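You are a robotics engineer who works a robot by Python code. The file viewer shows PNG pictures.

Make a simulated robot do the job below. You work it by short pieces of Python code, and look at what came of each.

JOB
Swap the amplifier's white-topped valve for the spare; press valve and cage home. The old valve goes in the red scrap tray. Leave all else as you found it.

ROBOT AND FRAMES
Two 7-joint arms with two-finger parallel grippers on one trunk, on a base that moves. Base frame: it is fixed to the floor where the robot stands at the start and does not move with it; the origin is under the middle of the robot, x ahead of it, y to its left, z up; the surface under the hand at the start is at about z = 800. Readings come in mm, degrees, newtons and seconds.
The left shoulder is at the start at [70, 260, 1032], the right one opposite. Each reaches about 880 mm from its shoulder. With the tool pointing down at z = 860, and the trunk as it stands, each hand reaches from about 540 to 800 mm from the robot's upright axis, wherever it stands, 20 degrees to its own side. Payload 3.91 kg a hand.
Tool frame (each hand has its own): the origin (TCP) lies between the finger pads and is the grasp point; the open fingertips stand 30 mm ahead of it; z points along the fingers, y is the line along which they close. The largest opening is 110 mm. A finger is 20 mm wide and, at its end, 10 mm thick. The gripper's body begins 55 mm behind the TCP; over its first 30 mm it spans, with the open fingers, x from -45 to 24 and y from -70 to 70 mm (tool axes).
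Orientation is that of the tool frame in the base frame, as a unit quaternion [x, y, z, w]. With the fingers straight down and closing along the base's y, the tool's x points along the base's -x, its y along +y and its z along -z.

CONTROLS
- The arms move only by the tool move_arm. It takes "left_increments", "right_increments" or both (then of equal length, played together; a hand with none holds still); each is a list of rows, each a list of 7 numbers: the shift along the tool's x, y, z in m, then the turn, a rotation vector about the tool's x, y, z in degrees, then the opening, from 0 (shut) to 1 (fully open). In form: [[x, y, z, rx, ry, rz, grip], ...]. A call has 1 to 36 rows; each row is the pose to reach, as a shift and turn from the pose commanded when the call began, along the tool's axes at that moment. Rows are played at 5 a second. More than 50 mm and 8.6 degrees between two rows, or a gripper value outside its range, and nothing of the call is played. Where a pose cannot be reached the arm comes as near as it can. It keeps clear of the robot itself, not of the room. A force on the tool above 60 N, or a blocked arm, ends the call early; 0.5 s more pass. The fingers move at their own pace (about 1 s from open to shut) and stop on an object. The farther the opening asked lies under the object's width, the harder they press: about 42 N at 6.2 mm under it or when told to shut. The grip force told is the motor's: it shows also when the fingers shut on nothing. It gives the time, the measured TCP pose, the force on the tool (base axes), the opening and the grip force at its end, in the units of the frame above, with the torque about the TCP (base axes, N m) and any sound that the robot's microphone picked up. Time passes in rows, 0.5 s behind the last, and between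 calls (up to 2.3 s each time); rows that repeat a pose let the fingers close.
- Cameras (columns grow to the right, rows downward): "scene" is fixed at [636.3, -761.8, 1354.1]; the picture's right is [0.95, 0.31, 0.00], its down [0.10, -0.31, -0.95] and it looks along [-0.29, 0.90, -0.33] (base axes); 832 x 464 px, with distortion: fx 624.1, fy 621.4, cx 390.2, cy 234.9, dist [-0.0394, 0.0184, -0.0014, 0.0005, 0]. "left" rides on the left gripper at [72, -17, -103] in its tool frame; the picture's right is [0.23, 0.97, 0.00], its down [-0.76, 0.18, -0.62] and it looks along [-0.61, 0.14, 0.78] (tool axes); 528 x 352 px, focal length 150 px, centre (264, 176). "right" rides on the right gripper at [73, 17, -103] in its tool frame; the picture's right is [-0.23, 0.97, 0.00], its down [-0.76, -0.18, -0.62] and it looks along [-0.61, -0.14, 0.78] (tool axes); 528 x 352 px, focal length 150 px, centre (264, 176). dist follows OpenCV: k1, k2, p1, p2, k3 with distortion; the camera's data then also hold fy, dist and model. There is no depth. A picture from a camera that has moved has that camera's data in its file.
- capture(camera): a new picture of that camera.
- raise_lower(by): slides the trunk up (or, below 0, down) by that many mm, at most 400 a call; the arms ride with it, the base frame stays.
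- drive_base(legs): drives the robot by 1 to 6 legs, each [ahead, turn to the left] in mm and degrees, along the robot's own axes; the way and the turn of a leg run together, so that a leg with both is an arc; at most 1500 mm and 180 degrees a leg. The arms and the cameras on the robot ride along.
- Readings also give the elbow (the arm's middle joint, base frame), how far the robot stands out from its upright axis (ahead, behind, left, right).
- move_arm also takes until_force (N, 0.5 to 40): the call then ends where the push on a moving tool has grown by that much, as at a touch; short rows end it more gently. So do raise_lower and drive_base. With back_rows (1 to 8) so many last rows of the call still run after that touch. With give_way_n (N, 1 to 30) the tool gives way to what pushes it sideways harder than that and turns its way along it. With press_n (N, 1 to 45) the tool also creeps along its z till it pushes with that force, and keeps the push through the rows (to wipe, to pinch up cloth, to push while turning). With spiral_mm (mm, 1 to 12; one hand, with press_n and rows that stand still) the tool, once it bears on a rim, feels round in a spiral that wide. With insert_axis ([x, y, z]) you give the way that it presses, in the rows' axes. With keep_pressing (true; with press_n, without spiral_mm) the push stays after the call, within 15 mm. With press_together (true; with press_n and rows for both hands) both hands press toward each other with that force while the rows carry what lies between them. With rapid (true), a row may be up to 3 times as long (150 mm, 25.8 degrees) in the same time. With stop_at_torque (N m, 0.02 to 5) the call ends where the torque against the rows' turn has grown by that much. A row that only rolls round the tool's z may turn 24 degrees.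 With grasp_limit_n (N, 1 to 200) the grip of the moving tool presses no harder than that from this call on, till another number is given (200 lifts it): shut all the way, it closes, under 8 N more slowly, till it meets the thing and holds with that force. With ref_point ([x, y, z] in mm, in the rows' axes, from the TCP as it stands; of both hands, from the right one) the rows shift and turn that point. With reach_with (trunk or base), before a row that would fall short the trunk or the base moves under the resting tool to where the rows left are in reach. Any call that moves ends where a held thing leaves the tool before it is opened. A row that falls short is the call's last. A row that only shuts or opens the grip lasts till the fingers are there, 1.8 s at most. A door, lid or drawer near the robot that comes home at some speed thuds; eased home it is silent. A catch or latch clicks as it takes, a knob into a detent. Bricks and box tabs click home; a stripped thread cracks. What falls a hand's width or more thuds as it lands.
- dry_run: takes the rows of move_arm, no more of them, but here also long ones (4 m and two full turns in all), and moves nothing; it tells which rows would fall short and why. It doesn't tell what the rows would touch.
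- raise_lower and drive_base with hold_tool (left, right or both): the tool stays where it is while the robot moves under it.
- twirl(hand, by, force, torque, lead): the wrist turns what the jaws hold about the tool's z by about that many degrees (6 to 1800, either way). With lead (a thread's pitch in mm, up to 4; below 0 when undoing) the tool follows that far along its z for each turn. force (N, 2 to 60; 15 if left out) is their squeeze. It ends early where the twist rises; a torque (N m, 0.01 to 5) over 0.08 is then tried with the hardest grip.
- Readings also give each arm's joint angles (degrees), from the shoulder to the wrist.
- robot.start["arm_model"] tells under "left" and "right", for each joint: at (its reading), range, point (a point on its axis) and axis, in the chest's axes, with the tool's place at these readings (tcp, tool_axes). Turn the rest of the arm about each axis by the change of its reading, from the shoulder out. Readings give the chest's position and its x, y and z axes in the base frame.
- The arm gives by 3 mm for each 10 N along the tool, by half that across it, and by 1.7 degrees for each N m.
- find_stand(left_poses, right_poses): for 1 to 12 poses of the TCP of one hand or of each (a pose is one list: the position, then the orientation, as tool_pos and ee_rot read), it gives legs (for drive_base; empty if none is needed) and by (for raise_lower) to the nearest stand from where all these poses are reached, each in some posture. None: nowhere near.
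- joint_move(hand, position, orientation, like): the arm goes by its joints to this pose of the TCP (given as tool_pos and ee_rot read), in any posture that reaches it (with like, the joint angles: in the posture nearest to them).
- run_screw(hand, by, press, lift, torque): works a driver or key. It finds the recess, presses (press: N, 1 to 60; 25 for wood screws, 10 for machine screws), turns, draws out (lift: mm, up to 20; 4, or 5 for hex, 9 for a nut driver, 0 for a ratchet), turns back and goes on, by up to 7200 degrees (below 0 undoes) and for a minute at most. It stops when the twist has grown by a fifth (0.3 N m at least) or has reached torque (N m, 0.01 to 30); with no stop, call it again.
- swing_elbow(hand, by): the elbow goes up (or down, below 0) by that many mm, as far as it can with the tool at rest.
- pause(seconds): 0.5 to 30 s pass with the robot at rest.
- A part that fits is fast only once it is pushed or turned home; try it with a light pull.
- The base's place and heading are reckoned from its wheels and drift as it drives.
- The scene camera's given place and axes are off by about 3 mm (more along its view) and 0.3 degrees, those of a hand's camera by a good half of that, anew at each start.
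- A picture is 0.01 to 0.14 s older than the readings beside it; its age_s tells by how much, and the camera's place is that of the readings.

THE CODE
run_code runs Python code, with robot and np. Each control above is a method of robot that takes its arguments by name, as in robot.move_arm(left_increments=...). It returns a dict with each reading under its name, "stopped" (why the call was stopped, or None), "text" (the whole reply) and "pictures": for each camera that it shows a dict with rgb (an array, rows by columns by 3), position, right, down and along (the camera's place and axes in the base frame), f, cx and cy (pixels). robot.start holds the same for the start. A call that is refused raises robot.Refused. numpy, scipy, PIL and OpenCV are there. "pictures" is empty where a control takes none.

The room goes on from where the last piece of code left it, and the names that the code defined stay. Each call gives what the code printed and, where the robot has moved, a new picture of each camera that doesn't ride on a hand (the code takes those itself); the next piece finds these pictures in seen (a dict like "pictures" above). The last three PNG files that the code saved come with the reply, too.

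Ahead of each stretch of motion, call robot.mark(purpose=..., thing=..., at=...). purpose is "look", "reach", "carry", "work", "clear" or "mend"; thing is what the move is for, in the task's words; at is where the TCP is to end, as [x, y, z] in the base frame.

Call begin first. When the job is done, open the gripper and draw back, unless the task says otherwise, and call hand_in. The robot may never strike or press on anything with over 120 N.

Request:
begin()

```text
The code runs in /workdir/runs/start0.
time_s: 0.0
left_tool_pos: [384.9, 422.6, 1120.7]
left_ee_rot: [0.0, 1.0, 0.0, 0.0]
left_force: [0.0, 0.5, -0.3]
left_torque: [0.01, 0.02, 0.0]
left_gripper_width: 110.1
left_finger_force: 0.0
left_joint angles: [-6.0, 146.7, 22.4, 104.1, -80.3, 56.4, 124.6]
left_elbow: [131.6, 457.6, 1346.9]
right_tool_pos: [314.2, 35.5, 1130.0]
right_ee_rot: [0.001, 1.0, 0.0, -0.001]
right_force: [0.0, -0.1, 0.0]
right_torque: [0.01, -0.01, 0.0]
right_gripper_width: 109.8
right_finger_force: 0.1
right_joint angles: [147.2, -2.4, -84.4, 95.4, -83.5, 56.9, -165.6]
right_elbow: [272.9, -214.9, 1351.9]
trunk travel left (down, up): [-542.0, 398.0]
robot x, y, heading: [0.0, -3.1, -0.1]
stands out: [439.0, 284.0, 539.0, 323.0]
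chest position: [1.3, -0.4, 1030.9]
chest axes: [[1.0, 0.0, -0.0001], [0.0, 1.0, -0.0002], [0.0001, 0.0002, 1.0]]
at 0 s; pictures: scene
```

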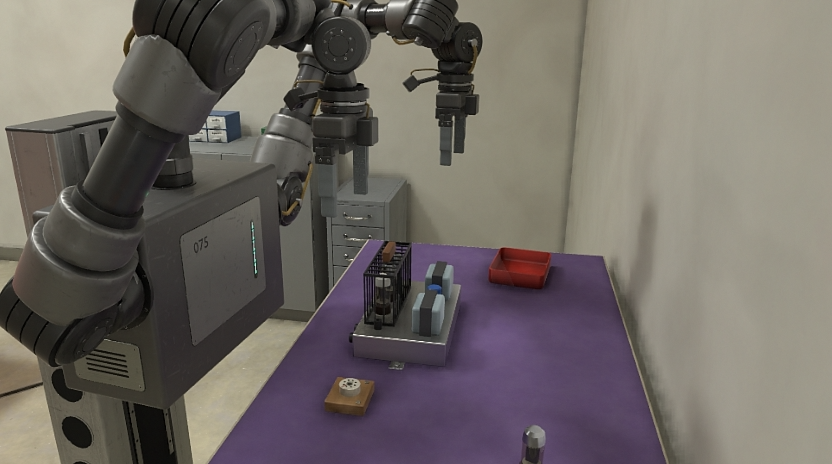

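```python
from PIL import Image
import cv2
print(robot.start.keys())
print(robot.start['text'] if 'text' in robot.start else '')
def cap(cam,name=None,scale=2):
    r=robot.capture(camera=cam)
    p=r['pictures'][cam]
    im=Image.fromarray(p['rgb'])
    if name:
        im.resize((im.width*scale,im.height*scale),Image.LANCZOS).save(name)
    return p
ps=cap('scene','scene0.png'); pl=cap('left','left0.png',3); pr=cap('right','right0.png',3)
for p in (ps,pl,pr): print({k:v for k,v in p.items() if k!='rgb'})
print(robot.start['arm_model'])
```

```text
dict_keys(['stopped', 'text', 'time_s', 'left_tool_pos', 'left_ee_rot', 'left_force', 'left_torque', 'left_gripper_width', 'left_finger_force', 'left_joint angles', 'left_elbow', 'right_tool_pos', 'right_ee_rot', 'right_force', 'right_torque', 'right_gripper_width', 'right_finger_force', 'right_joint angles', 'right_elbow', 'trunk travel left (down, up)', 'robot x, y, heading', 'stands out', 'chest position', 'chest axes', 'pictures', 'arm_model'])
time_s: 0.0
left_tool_pos: [384.9, 422.6, 1120.7]
left_ee_rot: [0.0, 1.0, 0.0, 0.0]
left_force: [0.0, 0.5, -0.3]
left_torque: [0.01, 0.02, 0.0]
left_gripper_width: 110.1
left_finger_force: 0.0
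left_joint angles: [-6.0, 146.7, 22.4, 104.1, -80.3, 56.4, 124.6]
left_elbow: [131.6, 457.6, 1346.9]
right_tool_pos: [314.2, 35.5, 1130.0]
right_ee_rot: [0.001, 1.0, 0.0, -0.001]
right_force: [0.0, -0.1, 0.0]
right_torque: [0.01, -0.01, 0.0]
right_gripper_width: 109.8
right_finger_force: 0.1
right_joint angles: [147.2, -2.4, -84.4, 95.4, -83.5, 56.9, -165.6]
right_elbow: [272.9, -214.9, 1351.9]
trunk travel left (down, up): [-542.0, 398.0]
robot x, y, heading: [0.0, -3.1, -0.1]
stands out: [439.0, 284.0, 539.0, 323.0]
chest position: [1.3, -0.4, 1030.9]
chest axes: [[1.0, 0.0, -0.0001], [0.0, 1.0, -0.0002], [0.0001, 0.0002, 1.0]]
{'position': array([ 636.3, -761.8, 1354.1]), 'right': array([0.9522, 0.3055, 0.    ]), 'down': array([ 0.0997, -0.3109, -0.9452]), 'along': array([-0.2887,  0.9   , -0.3265]), 'f': 624.1, 'cx': 390.2, 'cy': 234.9, 'fy': 621.4, 'dist': array([-0.0394,  0.0184, -0.0014,  0.0005,  0.    ]), 'model': 'radial', 'age_s': 0.048}
{'position': array([ 314.1,  407.3, 1225.5]), 'right': array([-2.274e-01,  9.738e-01, -1.000e-04]), 'down': array([0.7615, 0.1779, 0.6232]), 'along': array([ 0.6069,  0.1416, -0.7821]), 'f': 150.5, 'cx': 264.0, 'cy': 176.0, 'age_s': 0.03}
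{'position': array([ 243.1,   53.1, 1232.1]), 'right': array([0.2284, 0.9736, 0.0012]), 'down': array([ 0.7603, -0.179 ,  0.6244]), 'along': array([ 0.608 , -0.1417, -0.7811]), 'f': 150.5, 'cx': 264.0, 'cy': 176.0, 'age_s': 0.023}
{'left': {'at': [-5.95, 146.68, 22.45, 104.11, -80.27, 56.45, 124.58], 'range': [[-66.0, 170.0], [-23.0, 147.0], [-147.0, 147.0], [2.0, 144.0], [-84.0, 84.0], [-115.0, 115.0], [-172.0, 172.0]], 'point': [[69.9, 187.6, 0.1], [69.9, 260.0, 0.1], [79.7, 322.3, 94.5], [131.8, 457.9, 318.1], [348.4, 369.1, 322.4], [385.1, 422.3, 279.5], [385.1, 422.3, 224.5]], 'axis': [[0.0, -1.0, -0.0002], [0.9946, 0.0, -0.1036], [-0.0866, -0.5492, -0.8312], [0.3271, 0.7724, -0.5444], [-0.3134, -0.4549, -0.8336], [-0.8234, 0.5675, -0.0001], [-0.0003, -0.0003, 1.0]], 'slides': [False, False, False, False, False, False, False], 'tcp': [385.2, 422.4, 89.5], 'tool_axes': [[-1.0, -0.0001, -0.0003], [-0.0001, 1.0, 0.0003], [0.0003, 0.0003, -1.0]]}, 'right': {'at': [147.23, -2.38, -84.39, 95.43, -83.53, 56.93, -165.58], 'range': [[-66.0, 170.0], [-23.0, 147.0], [-147.0, 147.0], [2.0, 144.0], [-84.0, 84.0], [-115.0, 115.0], [-172.0, 172.0]], 'point': [[69.9, -188.0, 0.0], [69.9, -260.3, 0.0], [131.3, -255.7, 95.4], [271.2, -213.9, 318.5], [251.6, 19.1, 330.3], [314.5, 35.3, 288.1], [314.5, 35.3, 233.1]], 'axis': [[0.0, -1.0, -0.0002], [0.8409, 0.0001, -0.5411], [0.5407, 0.0414, 0.8402], [-0.8347, -0.0978, 0.5419], [0.5283, 0.1352, 0.8382], [-0.2483, 0.9687, 0.0003], [0.0003, 0.0003, -1.0]], 'slides': [False, False, False, False, False, False, False], 'tcp': [314.6, 35.4, 98.1], 'tool_axes': [[-1.0, 0.0008, -0.0003], [0.0008, 1.0, 0.0003], [0.0003, 0.0003, -1.0]]}}
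at 0 s; pictures: scene0.png, left0.png, right0.png
```

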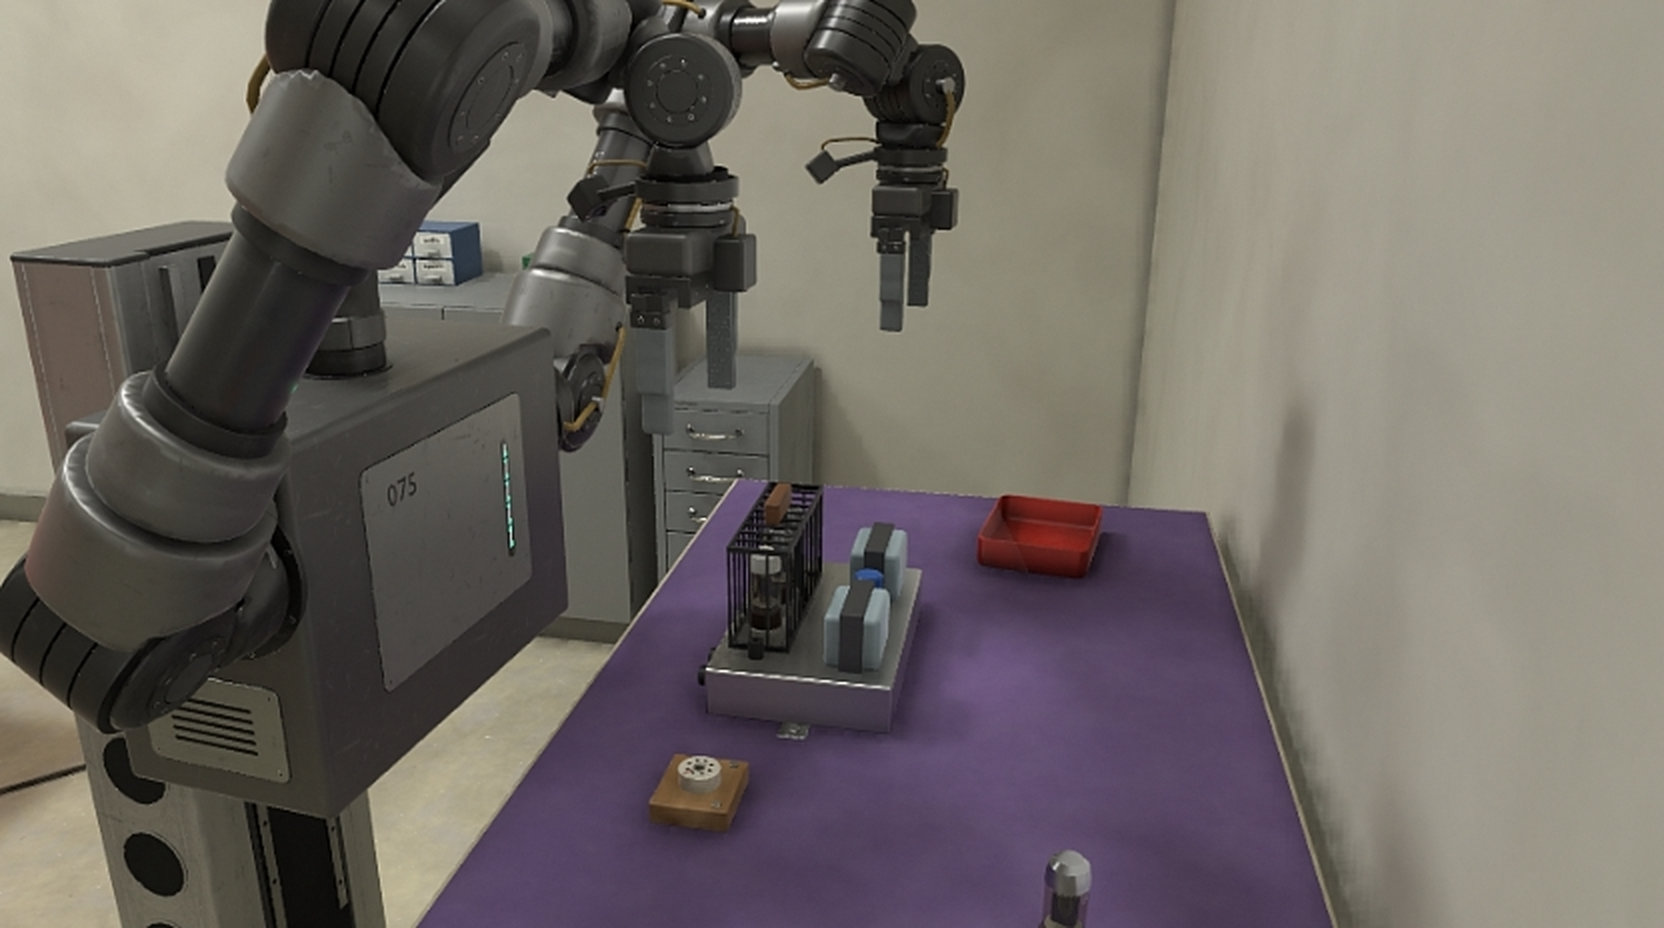

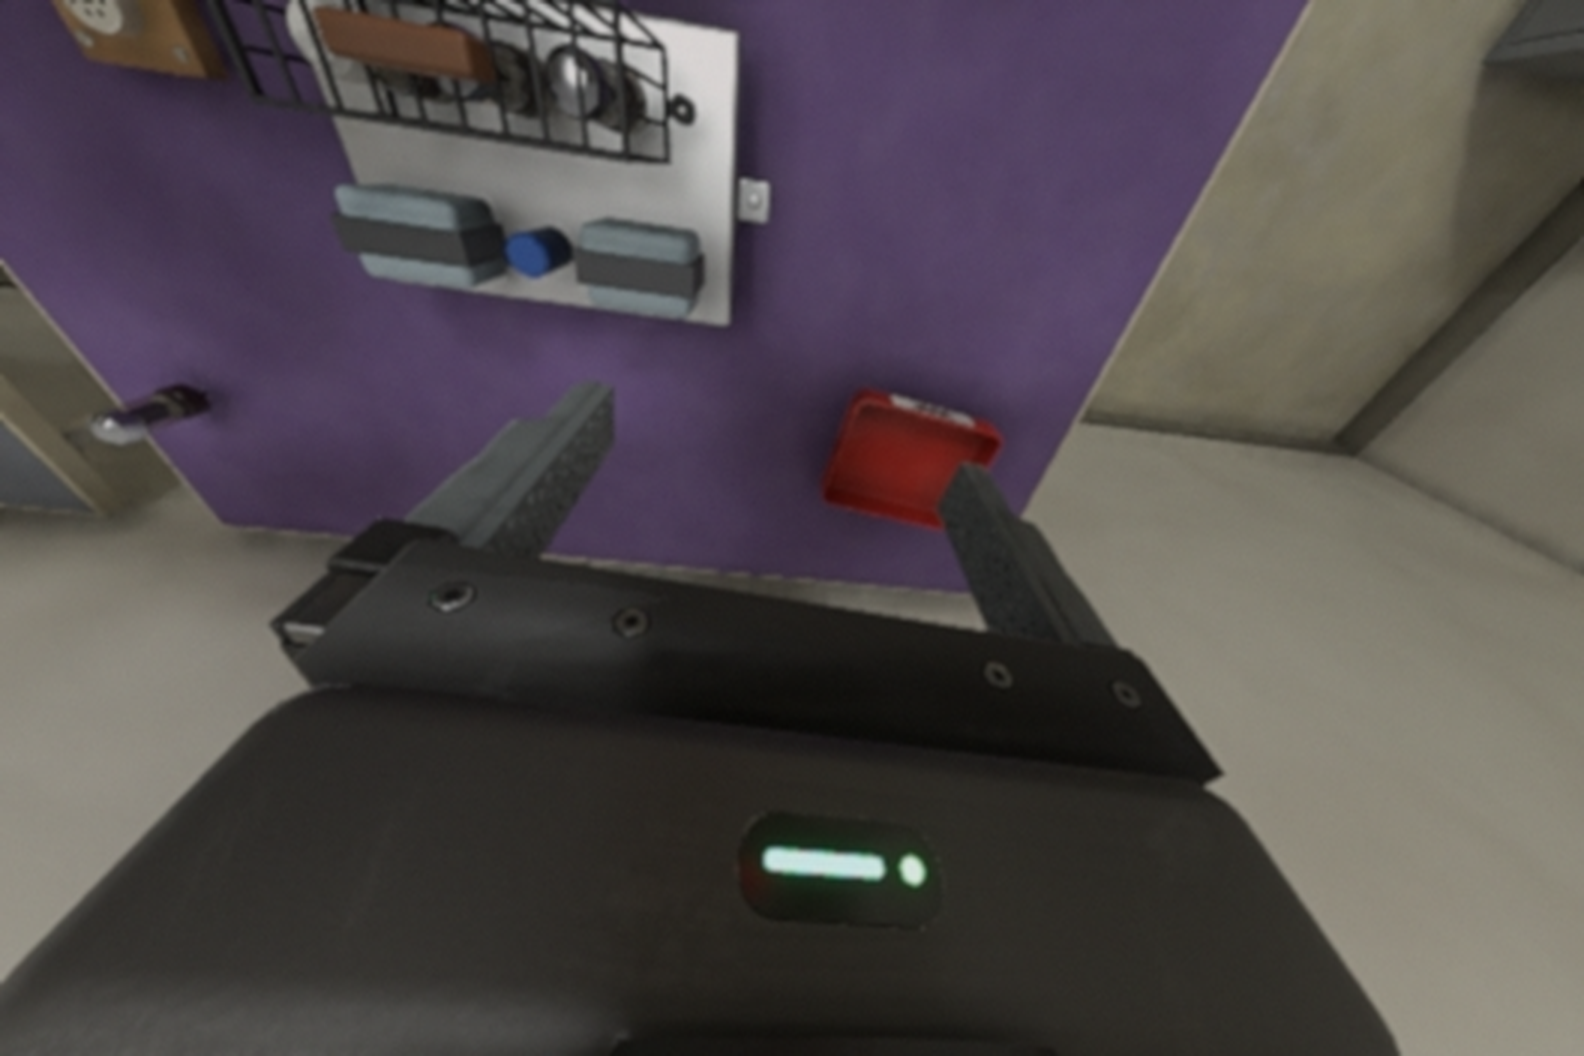

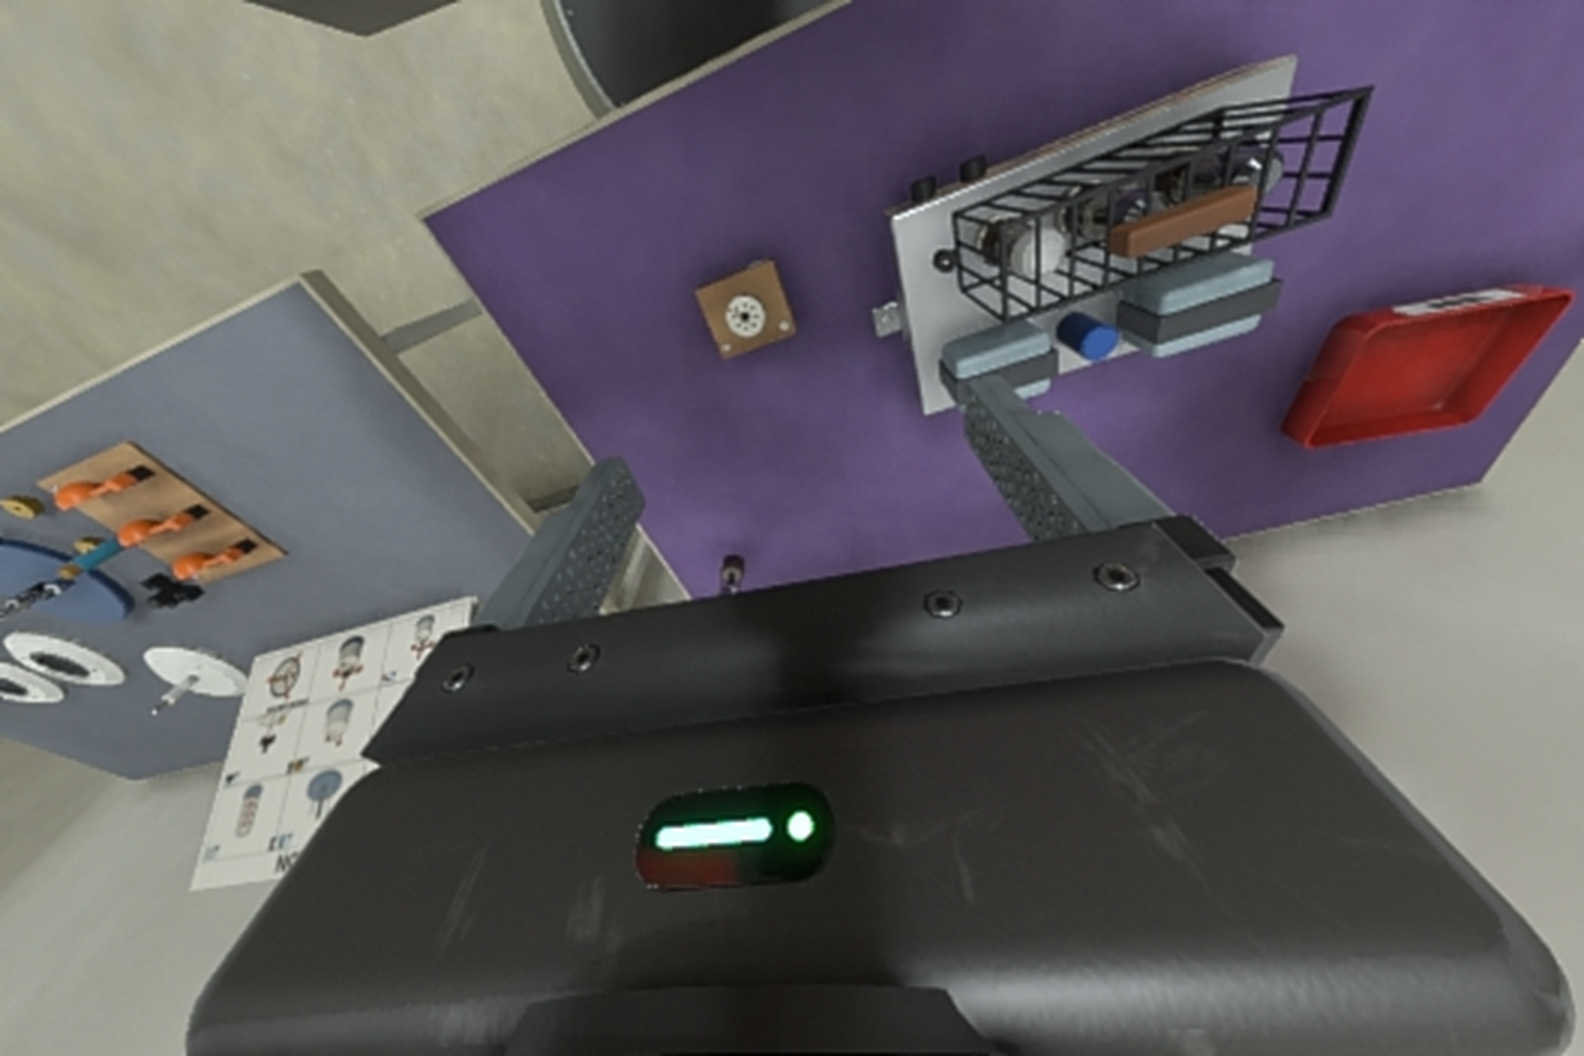

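```python
from scipy.spatial.transform import Rotation as Rot
from PIL import ImageDraw
def crop(p,box,name=None,s=8,grid=10,gam=1.0):
    rgb=p['rgb'] if isinstance(p,dict) else p
    if gam!=1: rgb=(255*(np.asarray(rgb)/255.)**gam)
    im=Image.fromarray(np.clip(rgb,0,255).astype(np.uint8)).crop(box)
    im=im.resize((im.width*s,im.height*s),Image.BICUBIC)
    d=ImageDraw.Draw(im)
    if grid:
        for x in range((box[0]//grid+1)*grid,box[2],grid):
            X=(x-box[0]+.5)*s; d.line([(X,0),(X,8)],fill='yellow'); d.text((X-8,9),str(x),fill='yellow')
        for y in range((box[1]//grid+1)*grid,box[3],grid):
            Y=(y-box[1]+.5)*s; d.line([(0,Y),(8,Y)],fill='yellow'); d.text((10,Y-5),str(y),fill='yellow')
    if name: im.save(name)
    return im
def ray(p,u,v):
    fy=p.get('fy',p['f'])
    if 'dist' in p:
        K=np.array([[p['f'],0,p['cx']],[0,fy,p['cy']],[0,0,1]])
        x,y=cv2.undistortPoints(np.array([[[u,v]]],float),K,np.array(p['dist']))[0,0]
    else: x,y=(u-p['cx'])/p['f'],(v-p['cy'])/fy
    d=p['right']*x+p['down']*y+p['along']
    return np.array(p['position'],float),d/np.linalg.norm(d)
def proj(p,X):
    X=np.atleast_2d(X)-p['position']
    x=X@p['right']/(X@p['along']); y=X@p['down']/(X@p['along'])
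    if 'dist' in p:
        k1,k2,p1,p2,k3=p['dist']; r2=x*x+y*y; k=1+k1*r2+k2*r2*r2+k3*r2**3
        x,y=x*k+2*p1*x*y+p2*(r2+2*x*x), y*k+p1*(r2+2*y*y)+2*p2*x*y
    return np.squeeze(np.c_[x*p['f']+p['cx'],y*p.get('fy',p['f'])+p['cy']])
def onz(p,u,v,z):
    o,d=ray(p,u,v); return o+d*(z-o[2])/d[2]
def tri(*obs):
    A=np.zeros((3,3));b=np.zeros(3)
    for p,u,v in obs:
        o,d=ray(p,u,v); M=np.eye(3)-np.outer(d,d); A+=M;b+=M@o
    X=np.linalg.solve(A,b)
    return X.round(1),[ (proj(p,X)-[u,v]).round(1) for p,u,v in obs]
def capavg(cam,n=6):
    L=[cap(cam) for i in range(n)]
    p=dict(L[-1]); p['rgb']=np.mean([l['rgb'].astype(float) for l in L],0).round().astype(np.uint8)
    return p
np.set_printoptions(suppress=True,precision=2)
S0=capavg('scene'); L0=capavg('left'); R0=capavg('right')
crop(S0,(310,225,480,425),'a.png',6)
crop(R0,(220,10,470,150),'b.png',6)
crop(L0,(10,0,270,160),'c.png',6)
```

```text
at 0 s; pictures: a.png, b.png, c.png
```

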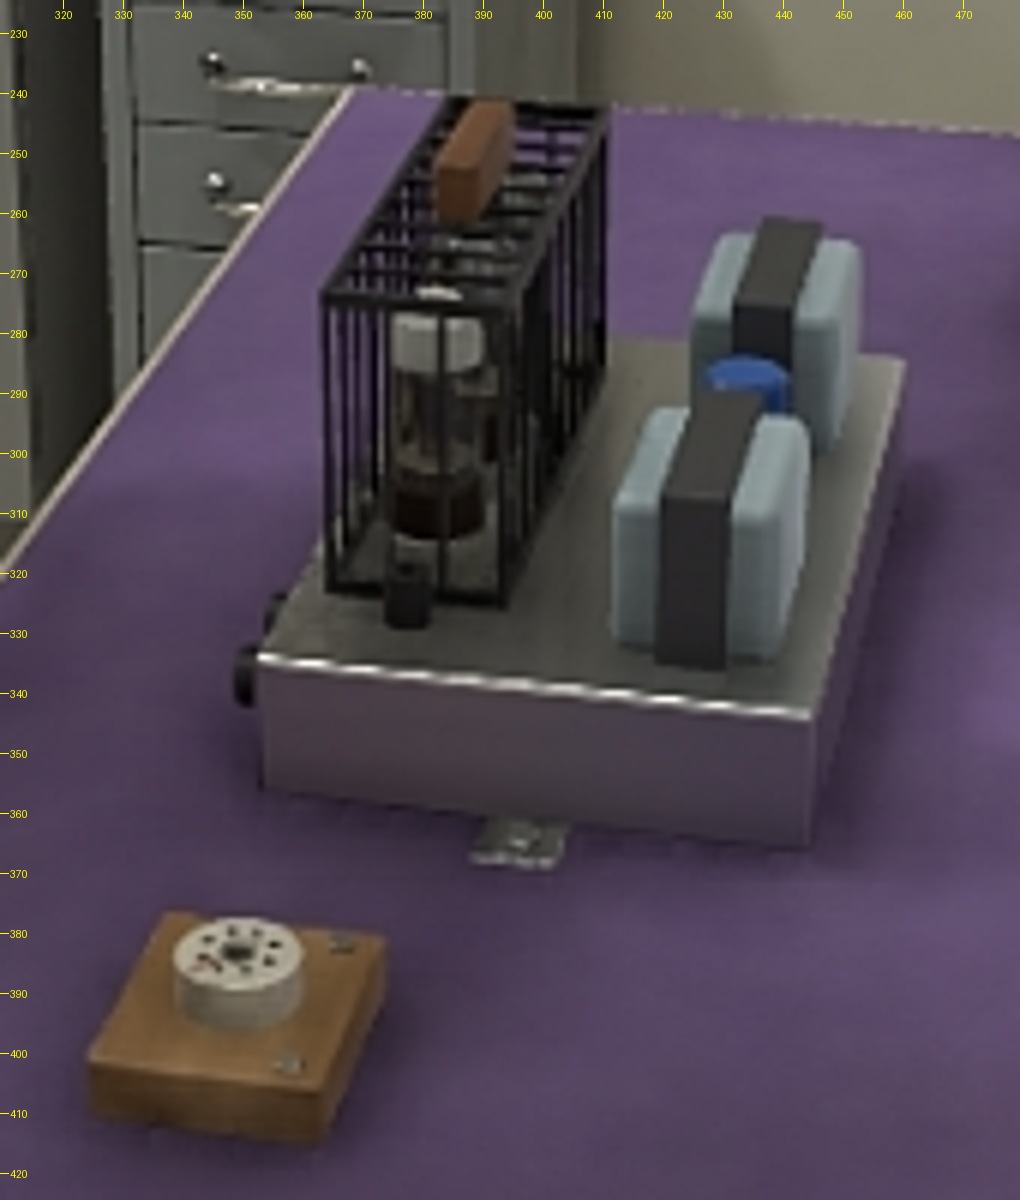

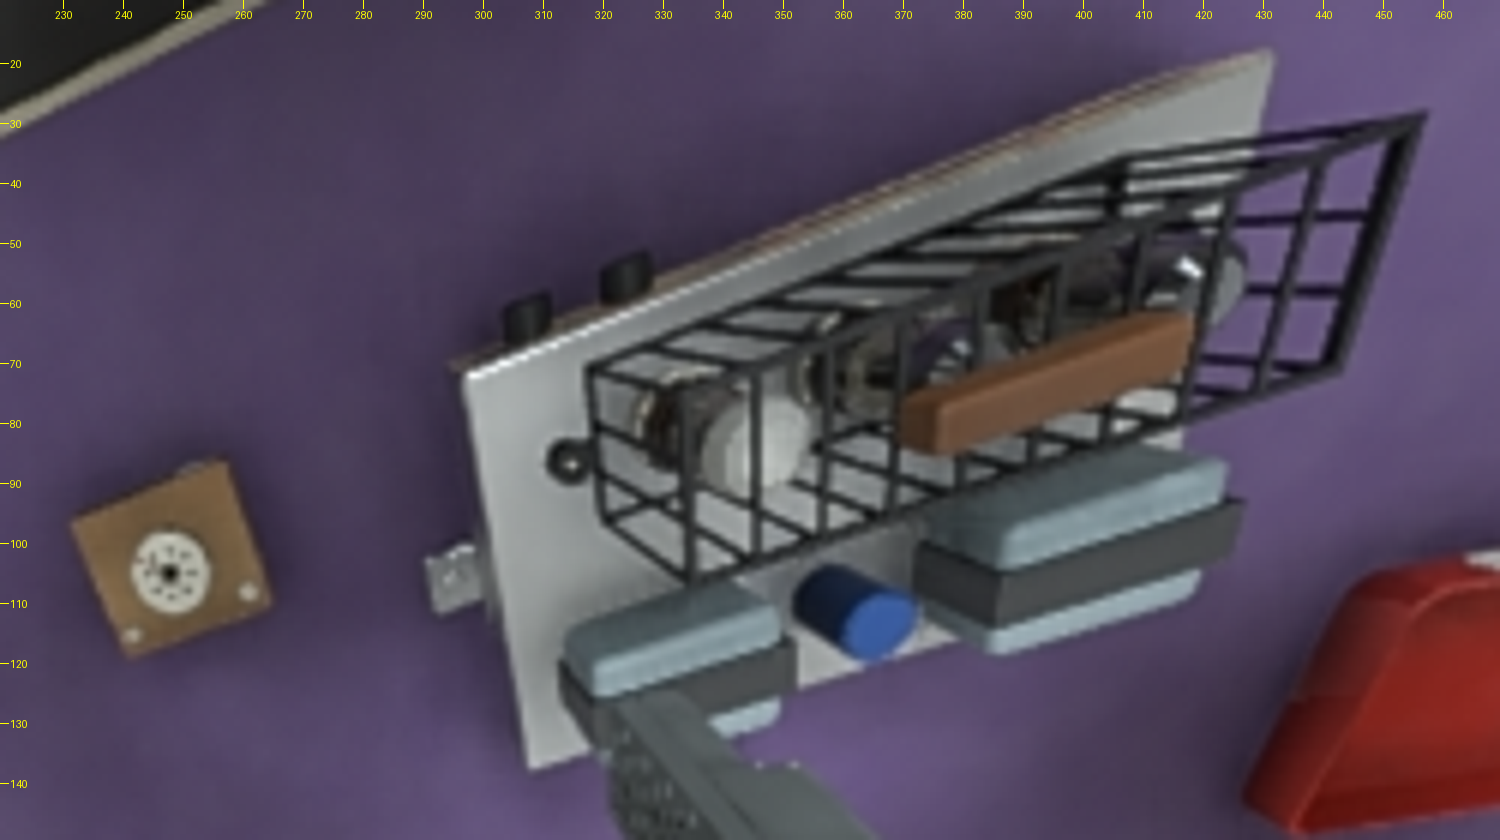

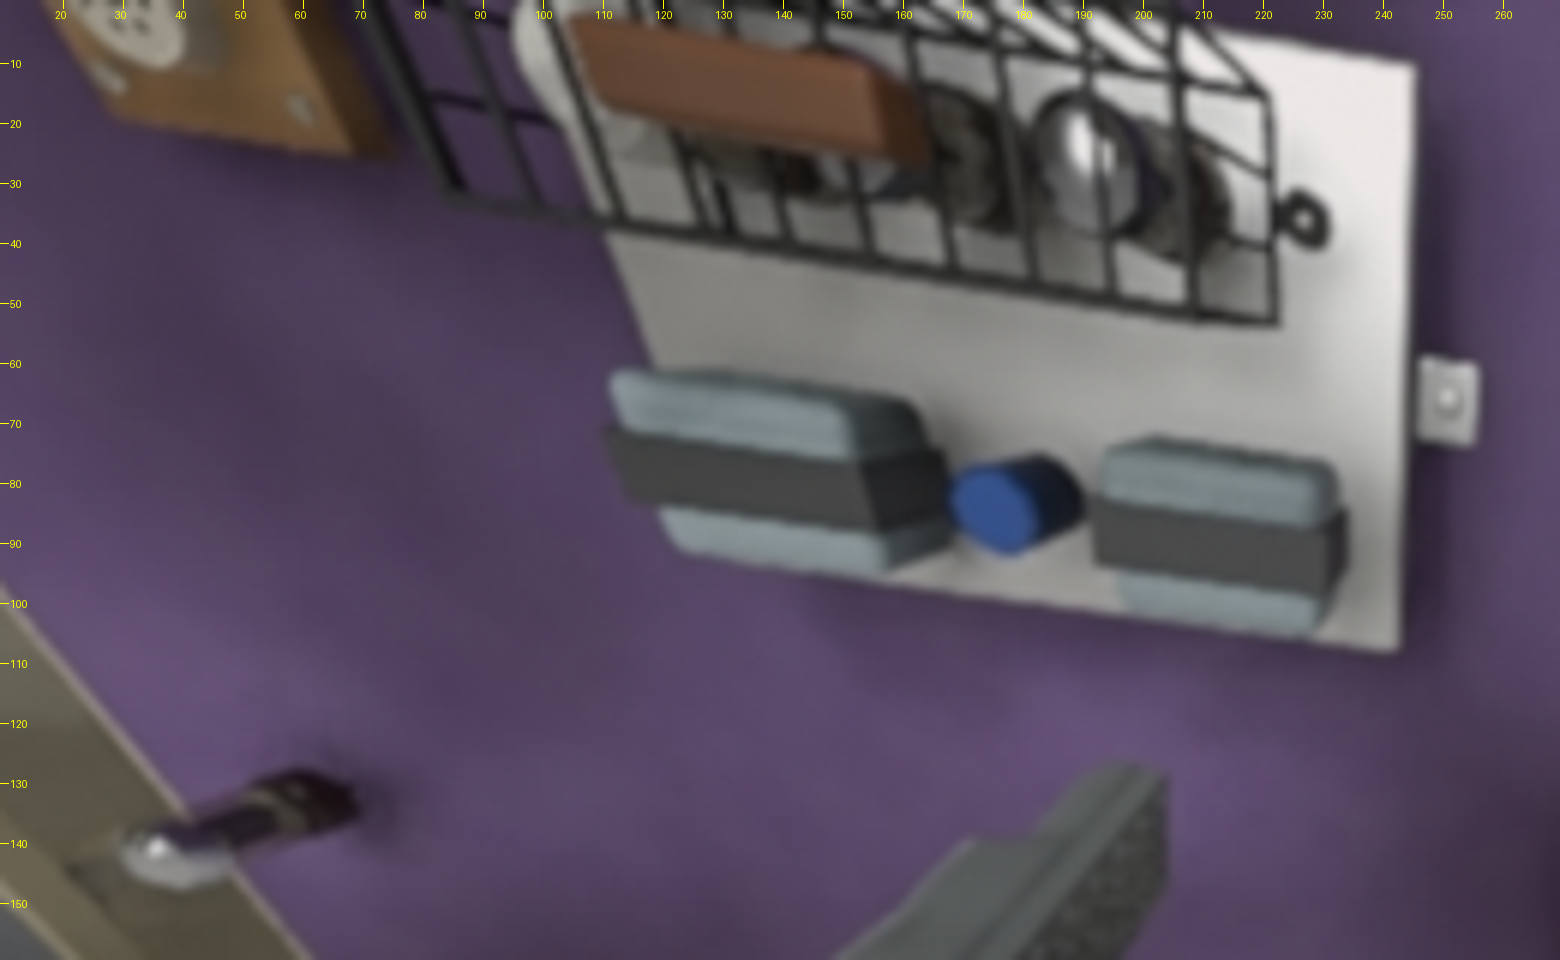

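```python
print('test socket',tri((S0,349.2,383),(R0,247.8,104.7)))
print('chassis corner -x-y',tri((S0,352.7,333.8),(R0,297.3,72.3)))
print('chassis corner +x-y',tri((S0,444.5,343.5),(R0,307.8,137.5)))
print('chassis corner +x+y',tri((S0,460,284.5),(L0,242.5,107.7)))
print('chassis corner -x+y',tri((R0,431.5,18.5),(L0,245.3,10.2)))
print('cage top -x-y',tri((S0,363.5,273.5),(R0,333.5,74)))
print('cage top +x-y',tri((S0,395,275.5),(R0,334.5,106.5),(L0,84.5,33)))
print('cage top +x+y',tri((S0,410.5,242.5),(R0,443,71),(L0,208.5,51.5)))
print('cage top -x+y',tri((S0,384.5,241),(R0,456.5,28.7)))
print('cage bot -x-y',tri((S0,364.3,322.5),(R0,318,71)))
print('cage bot +x-y',tri((S0,393.3,325),(R0,320.5,96)))
print('bush -y',tri((S0,377.5,319),(R0,314.5,86.3)))
print('handle top +x-y',tri((S0,388.5,252.3),(R0,375.5,81.5),(L0,108.5,16)))
print('handle top +x+y',tri((S0,395,241.5),(R0,417.5,68),(L0,156.5,24)))
print('handle top -x+y',tri((S0,389,241),(R0,418,61.5),(L0,154,9.5)))
print('blue',tri((S0,434,287),(R0,365.8,114),(L0,175,84.5)))
print('white top',tri((S0,382.5,274),(R0,346,83.5)))
print('spare top',tri((S0,534.5,428),(L0,36,142.5)))
print('spare bot',tri((R0,244.5,187.5),(L0,65,133)))
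print('tab',tri((S0,396,364.5),(R0,295,105.5)))
crop(S0,(500,410,570,464),'a.png',14)
crop(R0,(220,170,270,210),'b.png',14)
crop(L0,(20,110,90,160),'c.png',14,gam=.7)
```

```text
test socket (array([327. ,  -5.8, 834.8]), [array([-1.1,  0.2]), array([0.5, 0.6])])
chassis corner -x-y (array([286.7, 115.9, 850.2]), [array([-0.7,  0.2]), array([0.3, 0.6])])
chassis corner +x-y (array([441.4, 130.9, 848.6]), [array([-1.3,  0.8]), array([0.6, 0.8])])
chassis corner +x+y (array([417.8, 379.6, 849.5]), [array([0.1, 0. ]), array([-0., -0.])])
chassis corner -x+y (array([261. , 361.3, 841. ]), [array([ 0.1, -0.2]), array([-0.1,  0.2])])
cage top -x-y (array([292.1, 156.5, 945.4]), [array([-1.1,  0.4]), array([0.7, 1.1])])
cage top +x-y (array([345.1, 163. , 944. ]), [array([-1.7,  1.4]), array([1.6, 1.8]), array([-0.8, -0.8])])
cage top +x+y (array([327.1, 327.3, 944.8]), [array([-0.4,  1.4]), array([2.7, 0.3]), array([-0.8, -0.4])])
cage top -x+y (array([276.8, 316.6, 947.7]), [array([-1. ,  0.6]), array([0.9, 1.3])])
cage bot -x-y (array([293.4, 157.1, 852.7]), [array([-0.3,  0.1]), array([0.1, 0.2])])
cage bot +x-y (array([343.6, 162.9, 852.3]), [array([-0.9,  0.4]), array([0.4, 0.7])])
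bush -y (array([319. , 146.9, 867.5]), [array([-1.6,  0.6]), array([0.8, 1.2])])
handle top +x-y (array([317.2, 215.4, 963.3]), [array([-1.3,  1.7]), array([1.8, 3.3]), array([-1.5, -3.4])])
handle top +x+y (array([312. , 270.9, 964.2]), [array([-1.1,  1.6]), array([1.9, 2.9]), array([-0.8, -2.5])])
handle top -x+y (array([301.4, 269.5, 964. ]), [array([-0.9,  1.8]), array([3.2, 0.8]), array([-1.5, -0.8])])
blue (array([393.4, 250.4, 892.1]), [array([-0.9,  1.5]), array([1.6, 1. ]), array([-0.7, -0.6])])
white top (array([314.8, 182.9, 935.5]), [array([-2.4,  1.1]), array([1.5, 2.3])])
spare top (array([ 607.1, -103. ,  883.7]), [array([-1.8,  0.5]), array([0.5, 0.9])])
spare bot (array([ 611.1, -109.4,  810. ]), [array([0. , 0.3]), array([ 0.2, -0.4])])
tab (array([364. , 110.9, 806.7]), [array([-1.4,  0.5]), array([0.6, 0.8])])
at 0 s; pictures: a.png, b.png, c.png
```

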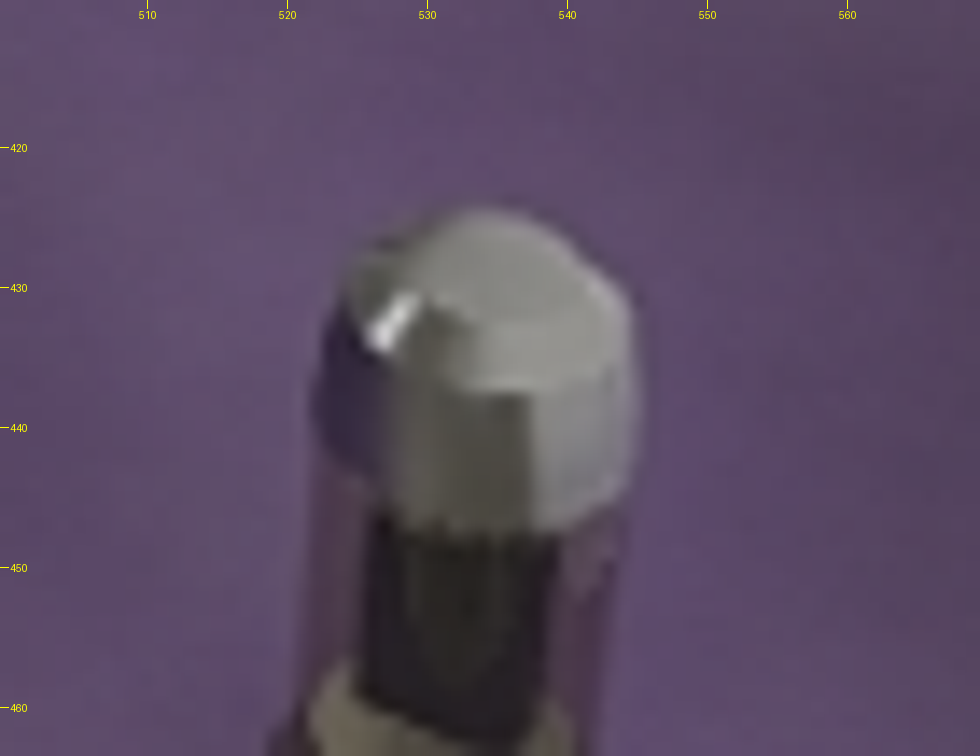

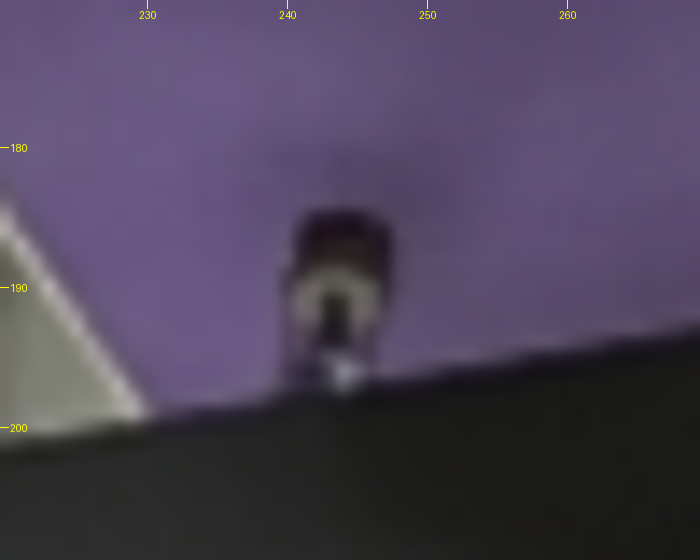

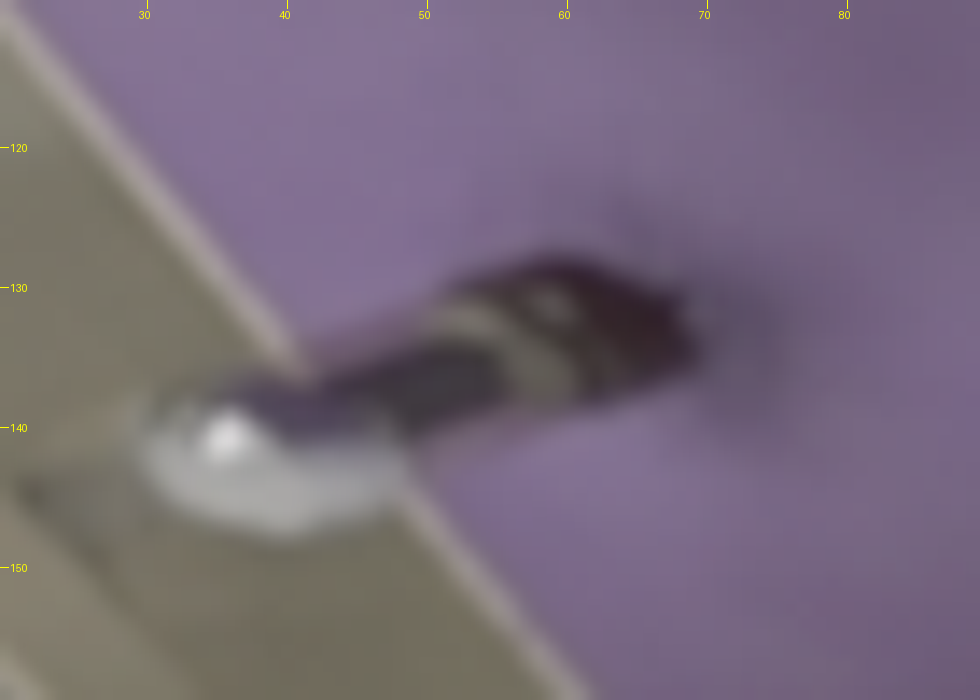

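```python
for nm,o in dict(t1=((S0,490,268.5),(R0,447,107),(L0,286.5,131)),t2=((S0,545,273),(R0,435,148),(L0,275,165.5)),t3=((S0,500,248.5),(R0,523,96),(L0,333,144))).items(): print(nm,tri(*o))
print('tray far', onz(S0,551,252.5,835))
print('table corners',onz(S0,368,239,803),onz(S0,604,256,803),onz(R0,141,72,803),onz(L0,74,174,803),onz(S0,209,463,803))
AM=robot.start['arm_model']
def fk(hand,q,chest=np.array([1.3,-.4,1030.9]),allp=False):
    m=AM[hand]; R=np.eye(3); t=np.zeros(3); pts=[]
    for i in range(7):
        a=np.array(m['axis'][i]);a=a/np.linalg.norm(a); p=np.array(m['point'][i])
        pts.append(R@p+t+chest)
        Ri=Rot.from_rotvec(a*np.radians(q[i]-m['at'][i])).as_matrix()
        t=R@(p-Ri@p)+t; R=R@Ri
    T=np.array(m['tool_axes']).T
    if allp: return np.array(pts)
    return R@np.array(m['tcp'])+t+chest, R@T
def Rdown(az):
    # tool z down, tool x (camera side) at azimuth az
    a=np.radians(az); x=np.array([np.cos(a),np.sin(a),0]); z=np.array([0,0,-1.]); return np.c_[x,np.cross(z,x),z]
def quat(R): return Rot.from_matrix(R).as_quat().tolist()
def pose(p,az): return list(map(float,p))+quat(Rdown(az))
for azc in (96,-84):
  for azv in (96,-84,186):
    Lp=[pose((315,183,905),azv),pose((315,183,1000),azv),pose((530,520,870),azv),pose((609,-106,850),azv)]
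    Rp=[pose((310,243,975),azc),pose((310,243,1100),azc)]
    r=robot.find_stand(left_poses=Lp,right_poses=Rp)
    print(azc,azv,r['text'] if r else r)
```

```text
t1 (array([454.8, 498. , 830.9]), [array([-2.4,  5.2]), array([8. , 1.8]), array([-1.7, -0.4])])
t2 (array([570.3, 502.1, 837.4]), [array([-2.9,  3.4]), array([2.5, 1.5]), array([-0.2,  1. ])])
t3 (array([458.9, 640.6, 836.2]), [array([-0.6,  1.4]), array([2.6, 0.7]), array([-0.3, -0.1])])
tray far [577.6  662.96 835.  ]
table corners [103.12 707.43 803.  ] [701.15 765.21 803.  ] [ 206.31 -234.62  803.  ] [ 786.65 -175.53  803.  ] [ 204.14 -195.9   803.  ]
96 96 legs: None
by: None
96 -84 legs: None
by: None
96 186 legs: None
by: None
-84 96 legs: None
by: None
-84 -84 legs: None
by: None
-84 186 legs: None
by: None
at 0 s; pictures: scene
```

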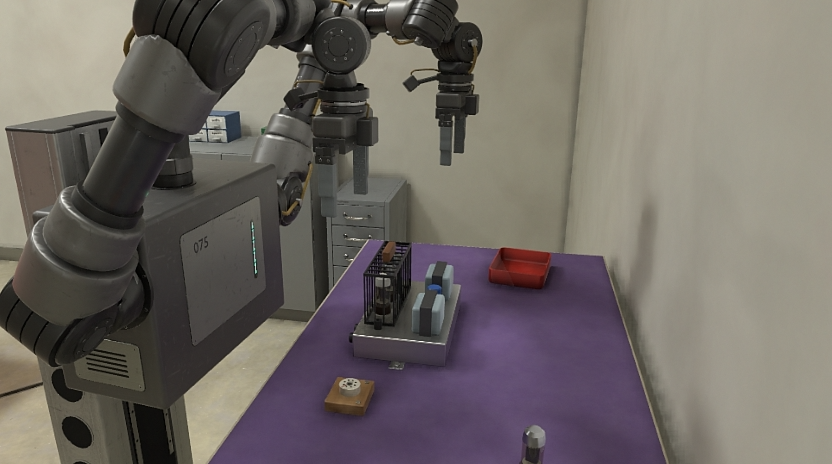

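```python
from scipy.optimize import least_squares
import time
def _prep(hand):
    m=AM[hand]; ax=np.array(m['axis']); ax/=np.linalg.norm(ax,axis=1)[:,None]
    K=[np.array([[0,-a[2],a[1]],[a[2],0,-a[0]],[-a[1],a[0],0]]) for a in ax]
    return dict(ax=ax,K=K,K2=[k@k for k in K],pt=np.array(m['point']),at=np.array(m['at']),tcp=np.array(m['tcp']),T=Rot.from_matrix(np.array(m['tool_axes']).T).as_matrix(),lo=np.array(m['range'])[:,0],hi=np.array(m['range'])[:,1])
PM={h:_prep(h) for h in('left','right')}
def fkj(hand,q):
    m=PM[hand];R=np.eye(3);t=np.zeros(3);P=[];A=[]
    for i in range(7):
        p=m['pt'][i];P.append(R@p+t);A.append(R@m['ax'][i]);th=np.radians(q[i]-m['at'][i])
        Ri=np.eye(3)+np.sin(th)*m['K'][i]+(1-np.cos(th))*m['K2'][i]
        t=R@(p-Ri@p)+t;R=R@Ri
    X=R@m['tcp']+t;P=np.array(P);A=np.array(A)
    return X,R@m['T'],np.r_[np.cross(A,X-P).T,A.T*200],P
def ik(hand,X,R,q0,it=60,mar=2,freeyaw=False):
    m=PM[hand];q=np.array(q0,float);lo=m['lo']+mar;hi=m['hi']-mar
    if freeyaw: lo=lo.copy();hi=hi.copy();lo[6]=-1e3;hi[6]=1e3
    q=np.clip(q,lo,hi)
    for k in range(it):
        x,r,J,P=fkj(hand,q); e=np.r_[X-x,Rot.from_matrix(R@r.T).as_rotvec()*200]
        if np.linalg.norm(e)<.3: break
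        act=np.ones(7)
        for _ in range(3):
            Ja=J*act; dq=np.degrees(Ja.T@np.linalg.solve(Ja@Ja.T+100*np.eye(6),e))
            bad=((q<=lo+1e-6)&(dq<0))|((q>=hi-1e-6)&(dq>0))
            if not bad.any():break
            act[bad]=0
        dq*=min(1,20/max(abs(dq).max(),1e-9)); q=np.clip(q+dq,lo,hi)
    return q,np.linalg.norm(e)
rng=np.random.default_rng(0)
t0=time.time()
for zr in (-150,-50,50,150):
    print('left arm, z rel chest',zr,' cols y=-300..700')
    for x in range(250,801,50):
        s=''
        for y in range(-300,701,50):
            ok='.'
            for k,q0 in enumerate((PM['left']['at'],[147,-2,84,95,83,57,165],[60,60,30,80,0,90,0])):
                q,e=ik('left',np.array([x,y,zr]),Rdown(180),q0,it=25,freeyaw=True)
                if e<1: ok='ABC'[k];break
            s+=ok
        print(x,s)
print(time.time()-t0)
```

```text
left arm, z rel chest -150  cols y=-300..700
250 ....C...........AAAAA
300 ....C..........AAAAAA
350 .............AAAAAAAA
400 ...........AAAAAAAAAA
450 ...........AAAAAAAAAA
500 ............AAAAAAAAA
550 ............AAAAAAAAA
600 ...........BBBAAAAB..
650 ..........BBBBBBB....
700 .....................
750 .....................
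800 .....................
left arm, z rel chest -50  cols y=-300..700
250 ...CCC.........AAAAAA
300 ...CC.........AAAAAAA
350 ...C.......AAAAAAAAAA
400 ...........AAAAAAAAAA
450 ...........AAAAAAAAAA
500 ............AAAAAAAAA
550 ...........BBBAAAAABA
600 ..........BBBBBBBB...
650 ..........BBBBB......
700 .....................
750 .....................
800 .....................
left arm, z rel chest 50  cols y=-300..700
250 ...CCC....AAAAAAAAAAA
300 ...CCC....AAAAAAAAAAA
350 ...CC......AAAAAAAAAA
400 ............AAAAAAAAA
450 ............BBAAAABBB
500 ...........BBBBBBBBBB
550 .....C....BBBBBBBBB..
600 ............BBB......
650 .....................
700 .....................
750 .....................
800 .....................
left arm, z rel chest 150  cols y=-300..700
250 ...CCCC........BBBBBC
300 ...CC.........BBBBBBB
350 ...CC........BBBBBBBB
400 ....C.......BBBBBBBBB
450 ....CC.....BBBBBBBBBB
500 ....CCC.......BBBB.B.
550 .....CCC.............
600 .....................
650 .....................
700 .....................
750 .....................
800 .....................
10.141106367111206
at 0 s; pictures: none, as the robot has not moved
```

```python
def zero_model(hand):
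    X,R,J,P=fkj(hand,np.zeros(7)); return X,R,(J[3:]/200).T,P
for h in ('left','right'):
    X,R,A,P=zero_model(h); print(h,X,'\n',R,'\n',np.c_[A,P])
```

```text
left [  69.96  260.32 -877.9 ] 
 [[-1.  0. -0.]
 [ 0.  1.  0.]
 [ 0.  0. -1.]] 
 [[   0.     -1.     -0.     69.9   187.6     0.1 ]
 [   1.     -0.      0.     69.9   260.      0.1 ]
 [  -0.     -0.      1.     69.88  260.08 -113.43]
 [  -0.     -1.     -0.    100.87  260.06 -378.26]
 [   1.     -0.      0.     69.82  260.19 -610.33]
 [  -0.     -1.     -0.     69.88  260.23 -687.9 ]
 [   0.     -0.      1.     69.9   260.23 -742.9 ]]
right [  69.97 -260.22 -877.9 ] 
 [[-1.  0.  0.]
 [ 0.  1.  0.]
 [-0.  0. -1.]] 
 [[   0.     -1.     -0.     69.9  -188.      0.  ]
 [  -1.     -0.     -0.     69.91 -260.3    -0.03]
 [   0.      0.     -1.     69.92 -260.37 -113.57]
 [  -0.     -1.     -0.    100.97 -260.36 -378.39]
 [  -1.     -0.     -0.     69.93 -260.29 -610.44]
 [  -0.     -1.     -0.     69.89 -260.34 -687.9 ]
 [   0.      0.     -1.     69.91 -260.31 -742.9 ]]
at 0 s; pictures: none, as the robot has not moved
```

```python
LO=PM['left']['lo'];HI=PM['left']['hi']
def Rx(a): c,s=np.cos(a),np.sin(a);o=np.ones_like(a);z=0*a; return np.stack([o,z,z,z,c,-s,z,s,c],-1).reshape(a.shape+(3,3))
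def Ry(a): c,s=np.cos(a),np.sin(a);o=np.ones_like(a);z=0*a; return np.stack([c,z,s,z,o,z,-s,z,c],-1).reshape(a.shape+(3,3))
MIR=np.diag([1.,-1,1])
def allik(hand,X,R,n=85,free7=False):
    X=np.array(X,float)
    if hand=='right': X=MIR@X; R=MIR@R@MIR
    z=R[:,2]; W=X-190*z-np.array([69.9,260,0]); d2=W@W
    q5=np.radians(np.linspace(-84,84,n))
    E=np.array([31,0,-378.3]); fx=-31; fy=77.6*np.sin(q5); fz=-232-77.6*np.cos(q5)
    # Ry(-q4): x'=c fx - s fz ; z'= s fx + c fz
    a=E[0]*fx+E[2]*fz; b=-E[0]*fz+E[2]*fx; c=(d2-E@E-fx*fx-fy*fy-fz*fz)/2
    with np.errstate(invalid='ignore'):
        q4=np.arctan2(b,a)+np.arccos(c/np.hypot(a,b))
        R4=Ry(-q4); w=E+np.einsum('nij,nj->ni',R4,np.c_[fx+0*fy,fy,fz]); R5=R4@Rx(q5)
        w5=np.einsum('nji,nj->ni',R5,w)
        a=-w5[:,2]; b=w5[:,0]; ac=np.arccos((W@z)/np.hypot(a,b))
    out=[]
    for sg in(1,-1):
        q6=np.arctan2(b,a)+sg*ac; R6=R5@Ry(-q6); zz=-R6[:,:,2]
        def fr(u,v):
            u=u/np.linalg.norm(u,axis=-1,keepdims=True); k=np.cross(u,v);k=k/np.linalg.norm(k,axis=-1,keepdims=True); return np.stack([u,k,np.cross(u,k)],-1)
        R3=fr(W,z)@np.swapaxes(fr(w,zz),1,2)
        M=np.swapaxes(R3@R6,1,2)@(R@np.diag([-1.,1,-1])); q7=np.arctan2(M[:,1,0],M[:,0,0])
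        q2=np.arcsin(np.clip(-R3[:,1,2],-1,1)); q1=-np.arctan2(R3[:,0,2],R3[:,2,2]); q3=np.arctan2(R3[:,1,0],R3[:,1,1])
        for A,B,C in((q1,q2,q3),(q1+np.pi,np.pi-q2,q3+np.pi)):
            out.append((np.degrees(np.c_[A,B,C,q4,q5,q6,q7])+180)%360-180)
    Q=np.concatenate(out); Q=Q[~np.isnan(Q).any(1)]
    k=6 if free7 else 7
    m=np.minimum(Q-LO,HI-Q)[:,:k].min(1) if len(Q) else np.zeros(0)
    return Q[m>=-1e-6],m[m>=-1e-6]
Q,m=allik('right',PM['right']['tcp'],PM['right']['T']);print(Q[:3],len(Q)); print(fkj('right',Q[len(Q)//2])[:2])
for zr in (-350,-250,-150,-50,50,150):
    print('left arm, z rel chest',zr,' cols y=-300..800')
    for x in range(250,801,50):
        s=''
        for y in range(-300,801,50):
            Q,m=allik('left',[x,y,zr],Rdown(180),free7=True)
            s+='.' if not len(Q) else str(min(9,int(m.max()/3)))
        print(x,s[:6],s[6:12],s[12:18],s[18:])
```

```text
[[ 147.06   -2.39  -84.09   95.34  -84.     56.79 -165.76]
 [ 147.98   -2.18  -85.43   95.72  -82.     57.55 -165.12]
 [ 148.88   -1.98  -86.75   96.09  -80.     58.27 -164.46]] 33
(array([314.57,  35.12,  98.4 ]), array([[-1.,  0.,  0.],
       [ 0.,  1.,  0.],
       [-0.,  0., -1.]]))
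left arm, z rel chest -350  cols y=-300..800
250 .....1 220... ...136 99999
300 ....02 44210. .02368 99998
350 ....13 575332 234688 99986
400 ....24 688765 666688 88877
450 ....24 688877 776688 88768
500 ....14 688887 777788 8767.
550 .....3 578887 777788 767..
600 .....0 467777 777776 77...
650 .....0 236777 766677 .....
700 ...... .24677 7777.. .....
750 ...... ...... ...... .....
800 ...... ...... ...... .....
left arm, z rel chest -250  cols y=-300..800
250 .....1 20.... ....14 79999
300 ....13 420... ...136 99999
350 ....24 653100 012468 99999
400 ...024 686433 345789 99996
450 ....24 688877 665689 99875
500 ....24 688877 665688 8875.
550 ....03 688776 665688 7655.
600 .....1 467766 665776 55...
650 .....0 146666 656654 5....
700 ...... 134334 42455. .....
750 ...... ....65 65.... .....
800 ...... ...... ...... .....
left arm, z rel chest -150  cols y=-300..800
250 ....13 20.... ....14 79999
300 ....24 420... ...136 99999
350 ...025 742100 012368 99999
400 ...035 776433 345689 99998
450 ....25 799876 645679 99984
500 ....14 688876 544689 9873.
550 ....03 577766 545688 7624.
600 .....0 466665 545666 314..
650 ...... 035554 45542. 3....
700 ...... 02.... ...13. .....
750 ...... ...433 34.... .....
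800 ...... ...... ...... .....
left arm, z rel chest -50  cols y=-300..800
250 ...135 41.... ...136 99887
300 ...135 6320.. .01358 99987
350 ...036 864322 224568 99998
400 ...035 897655 544679 99997
450 ....25 799876 534679 99965
500 ....14 688765 434688 8844.
550 .....2 476665 435777 622..
600 .....0 255544 355552 01...
650 ...... ..0222 221... 1....
700 ...... .0.... ...02. .....
750 ...... ...... ...... .....
800 ...... ...... ...... .....
left arm, z rel chest 50  cols y=-300..800
250 ...246 753211 112257 66544
300 ...146 766433 332257 66545
350 ...136 666543 222356 66655
400 ...025 766544 213467 76665
450 ....14 676654 334577 7754.
500 ....02 476654 235677 633..
550 .....0 244432 344442 12...
600 ...... ...000 010..0 0....
650 ...... ...... ...... .....
700 ...... ...... ...... .....
750 ...... ...... ...... .....
800 ...... ...... ...... .....
left arm, z rel chest 150  cols y=-300..800
250 ..0022 3221.. ..0232 21244
300 ...022 22210. ..1222 21454
350 ...012 22210. 012222 2255.
400 ...022 332210 112233 2443.
450 ....12 333221 223333 333..
500 ....01 1000.. .00011 21...
550 .....0 000... ...000 0....
600 ...... ...... ...... .....
650 ...... ...... ...... .....
700 ...... ...... ...... .....
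750 ...... ...... ...... .....
800 ...... ...... ...... .....
at 0 s; pictures: none, as the robot has not moved
```

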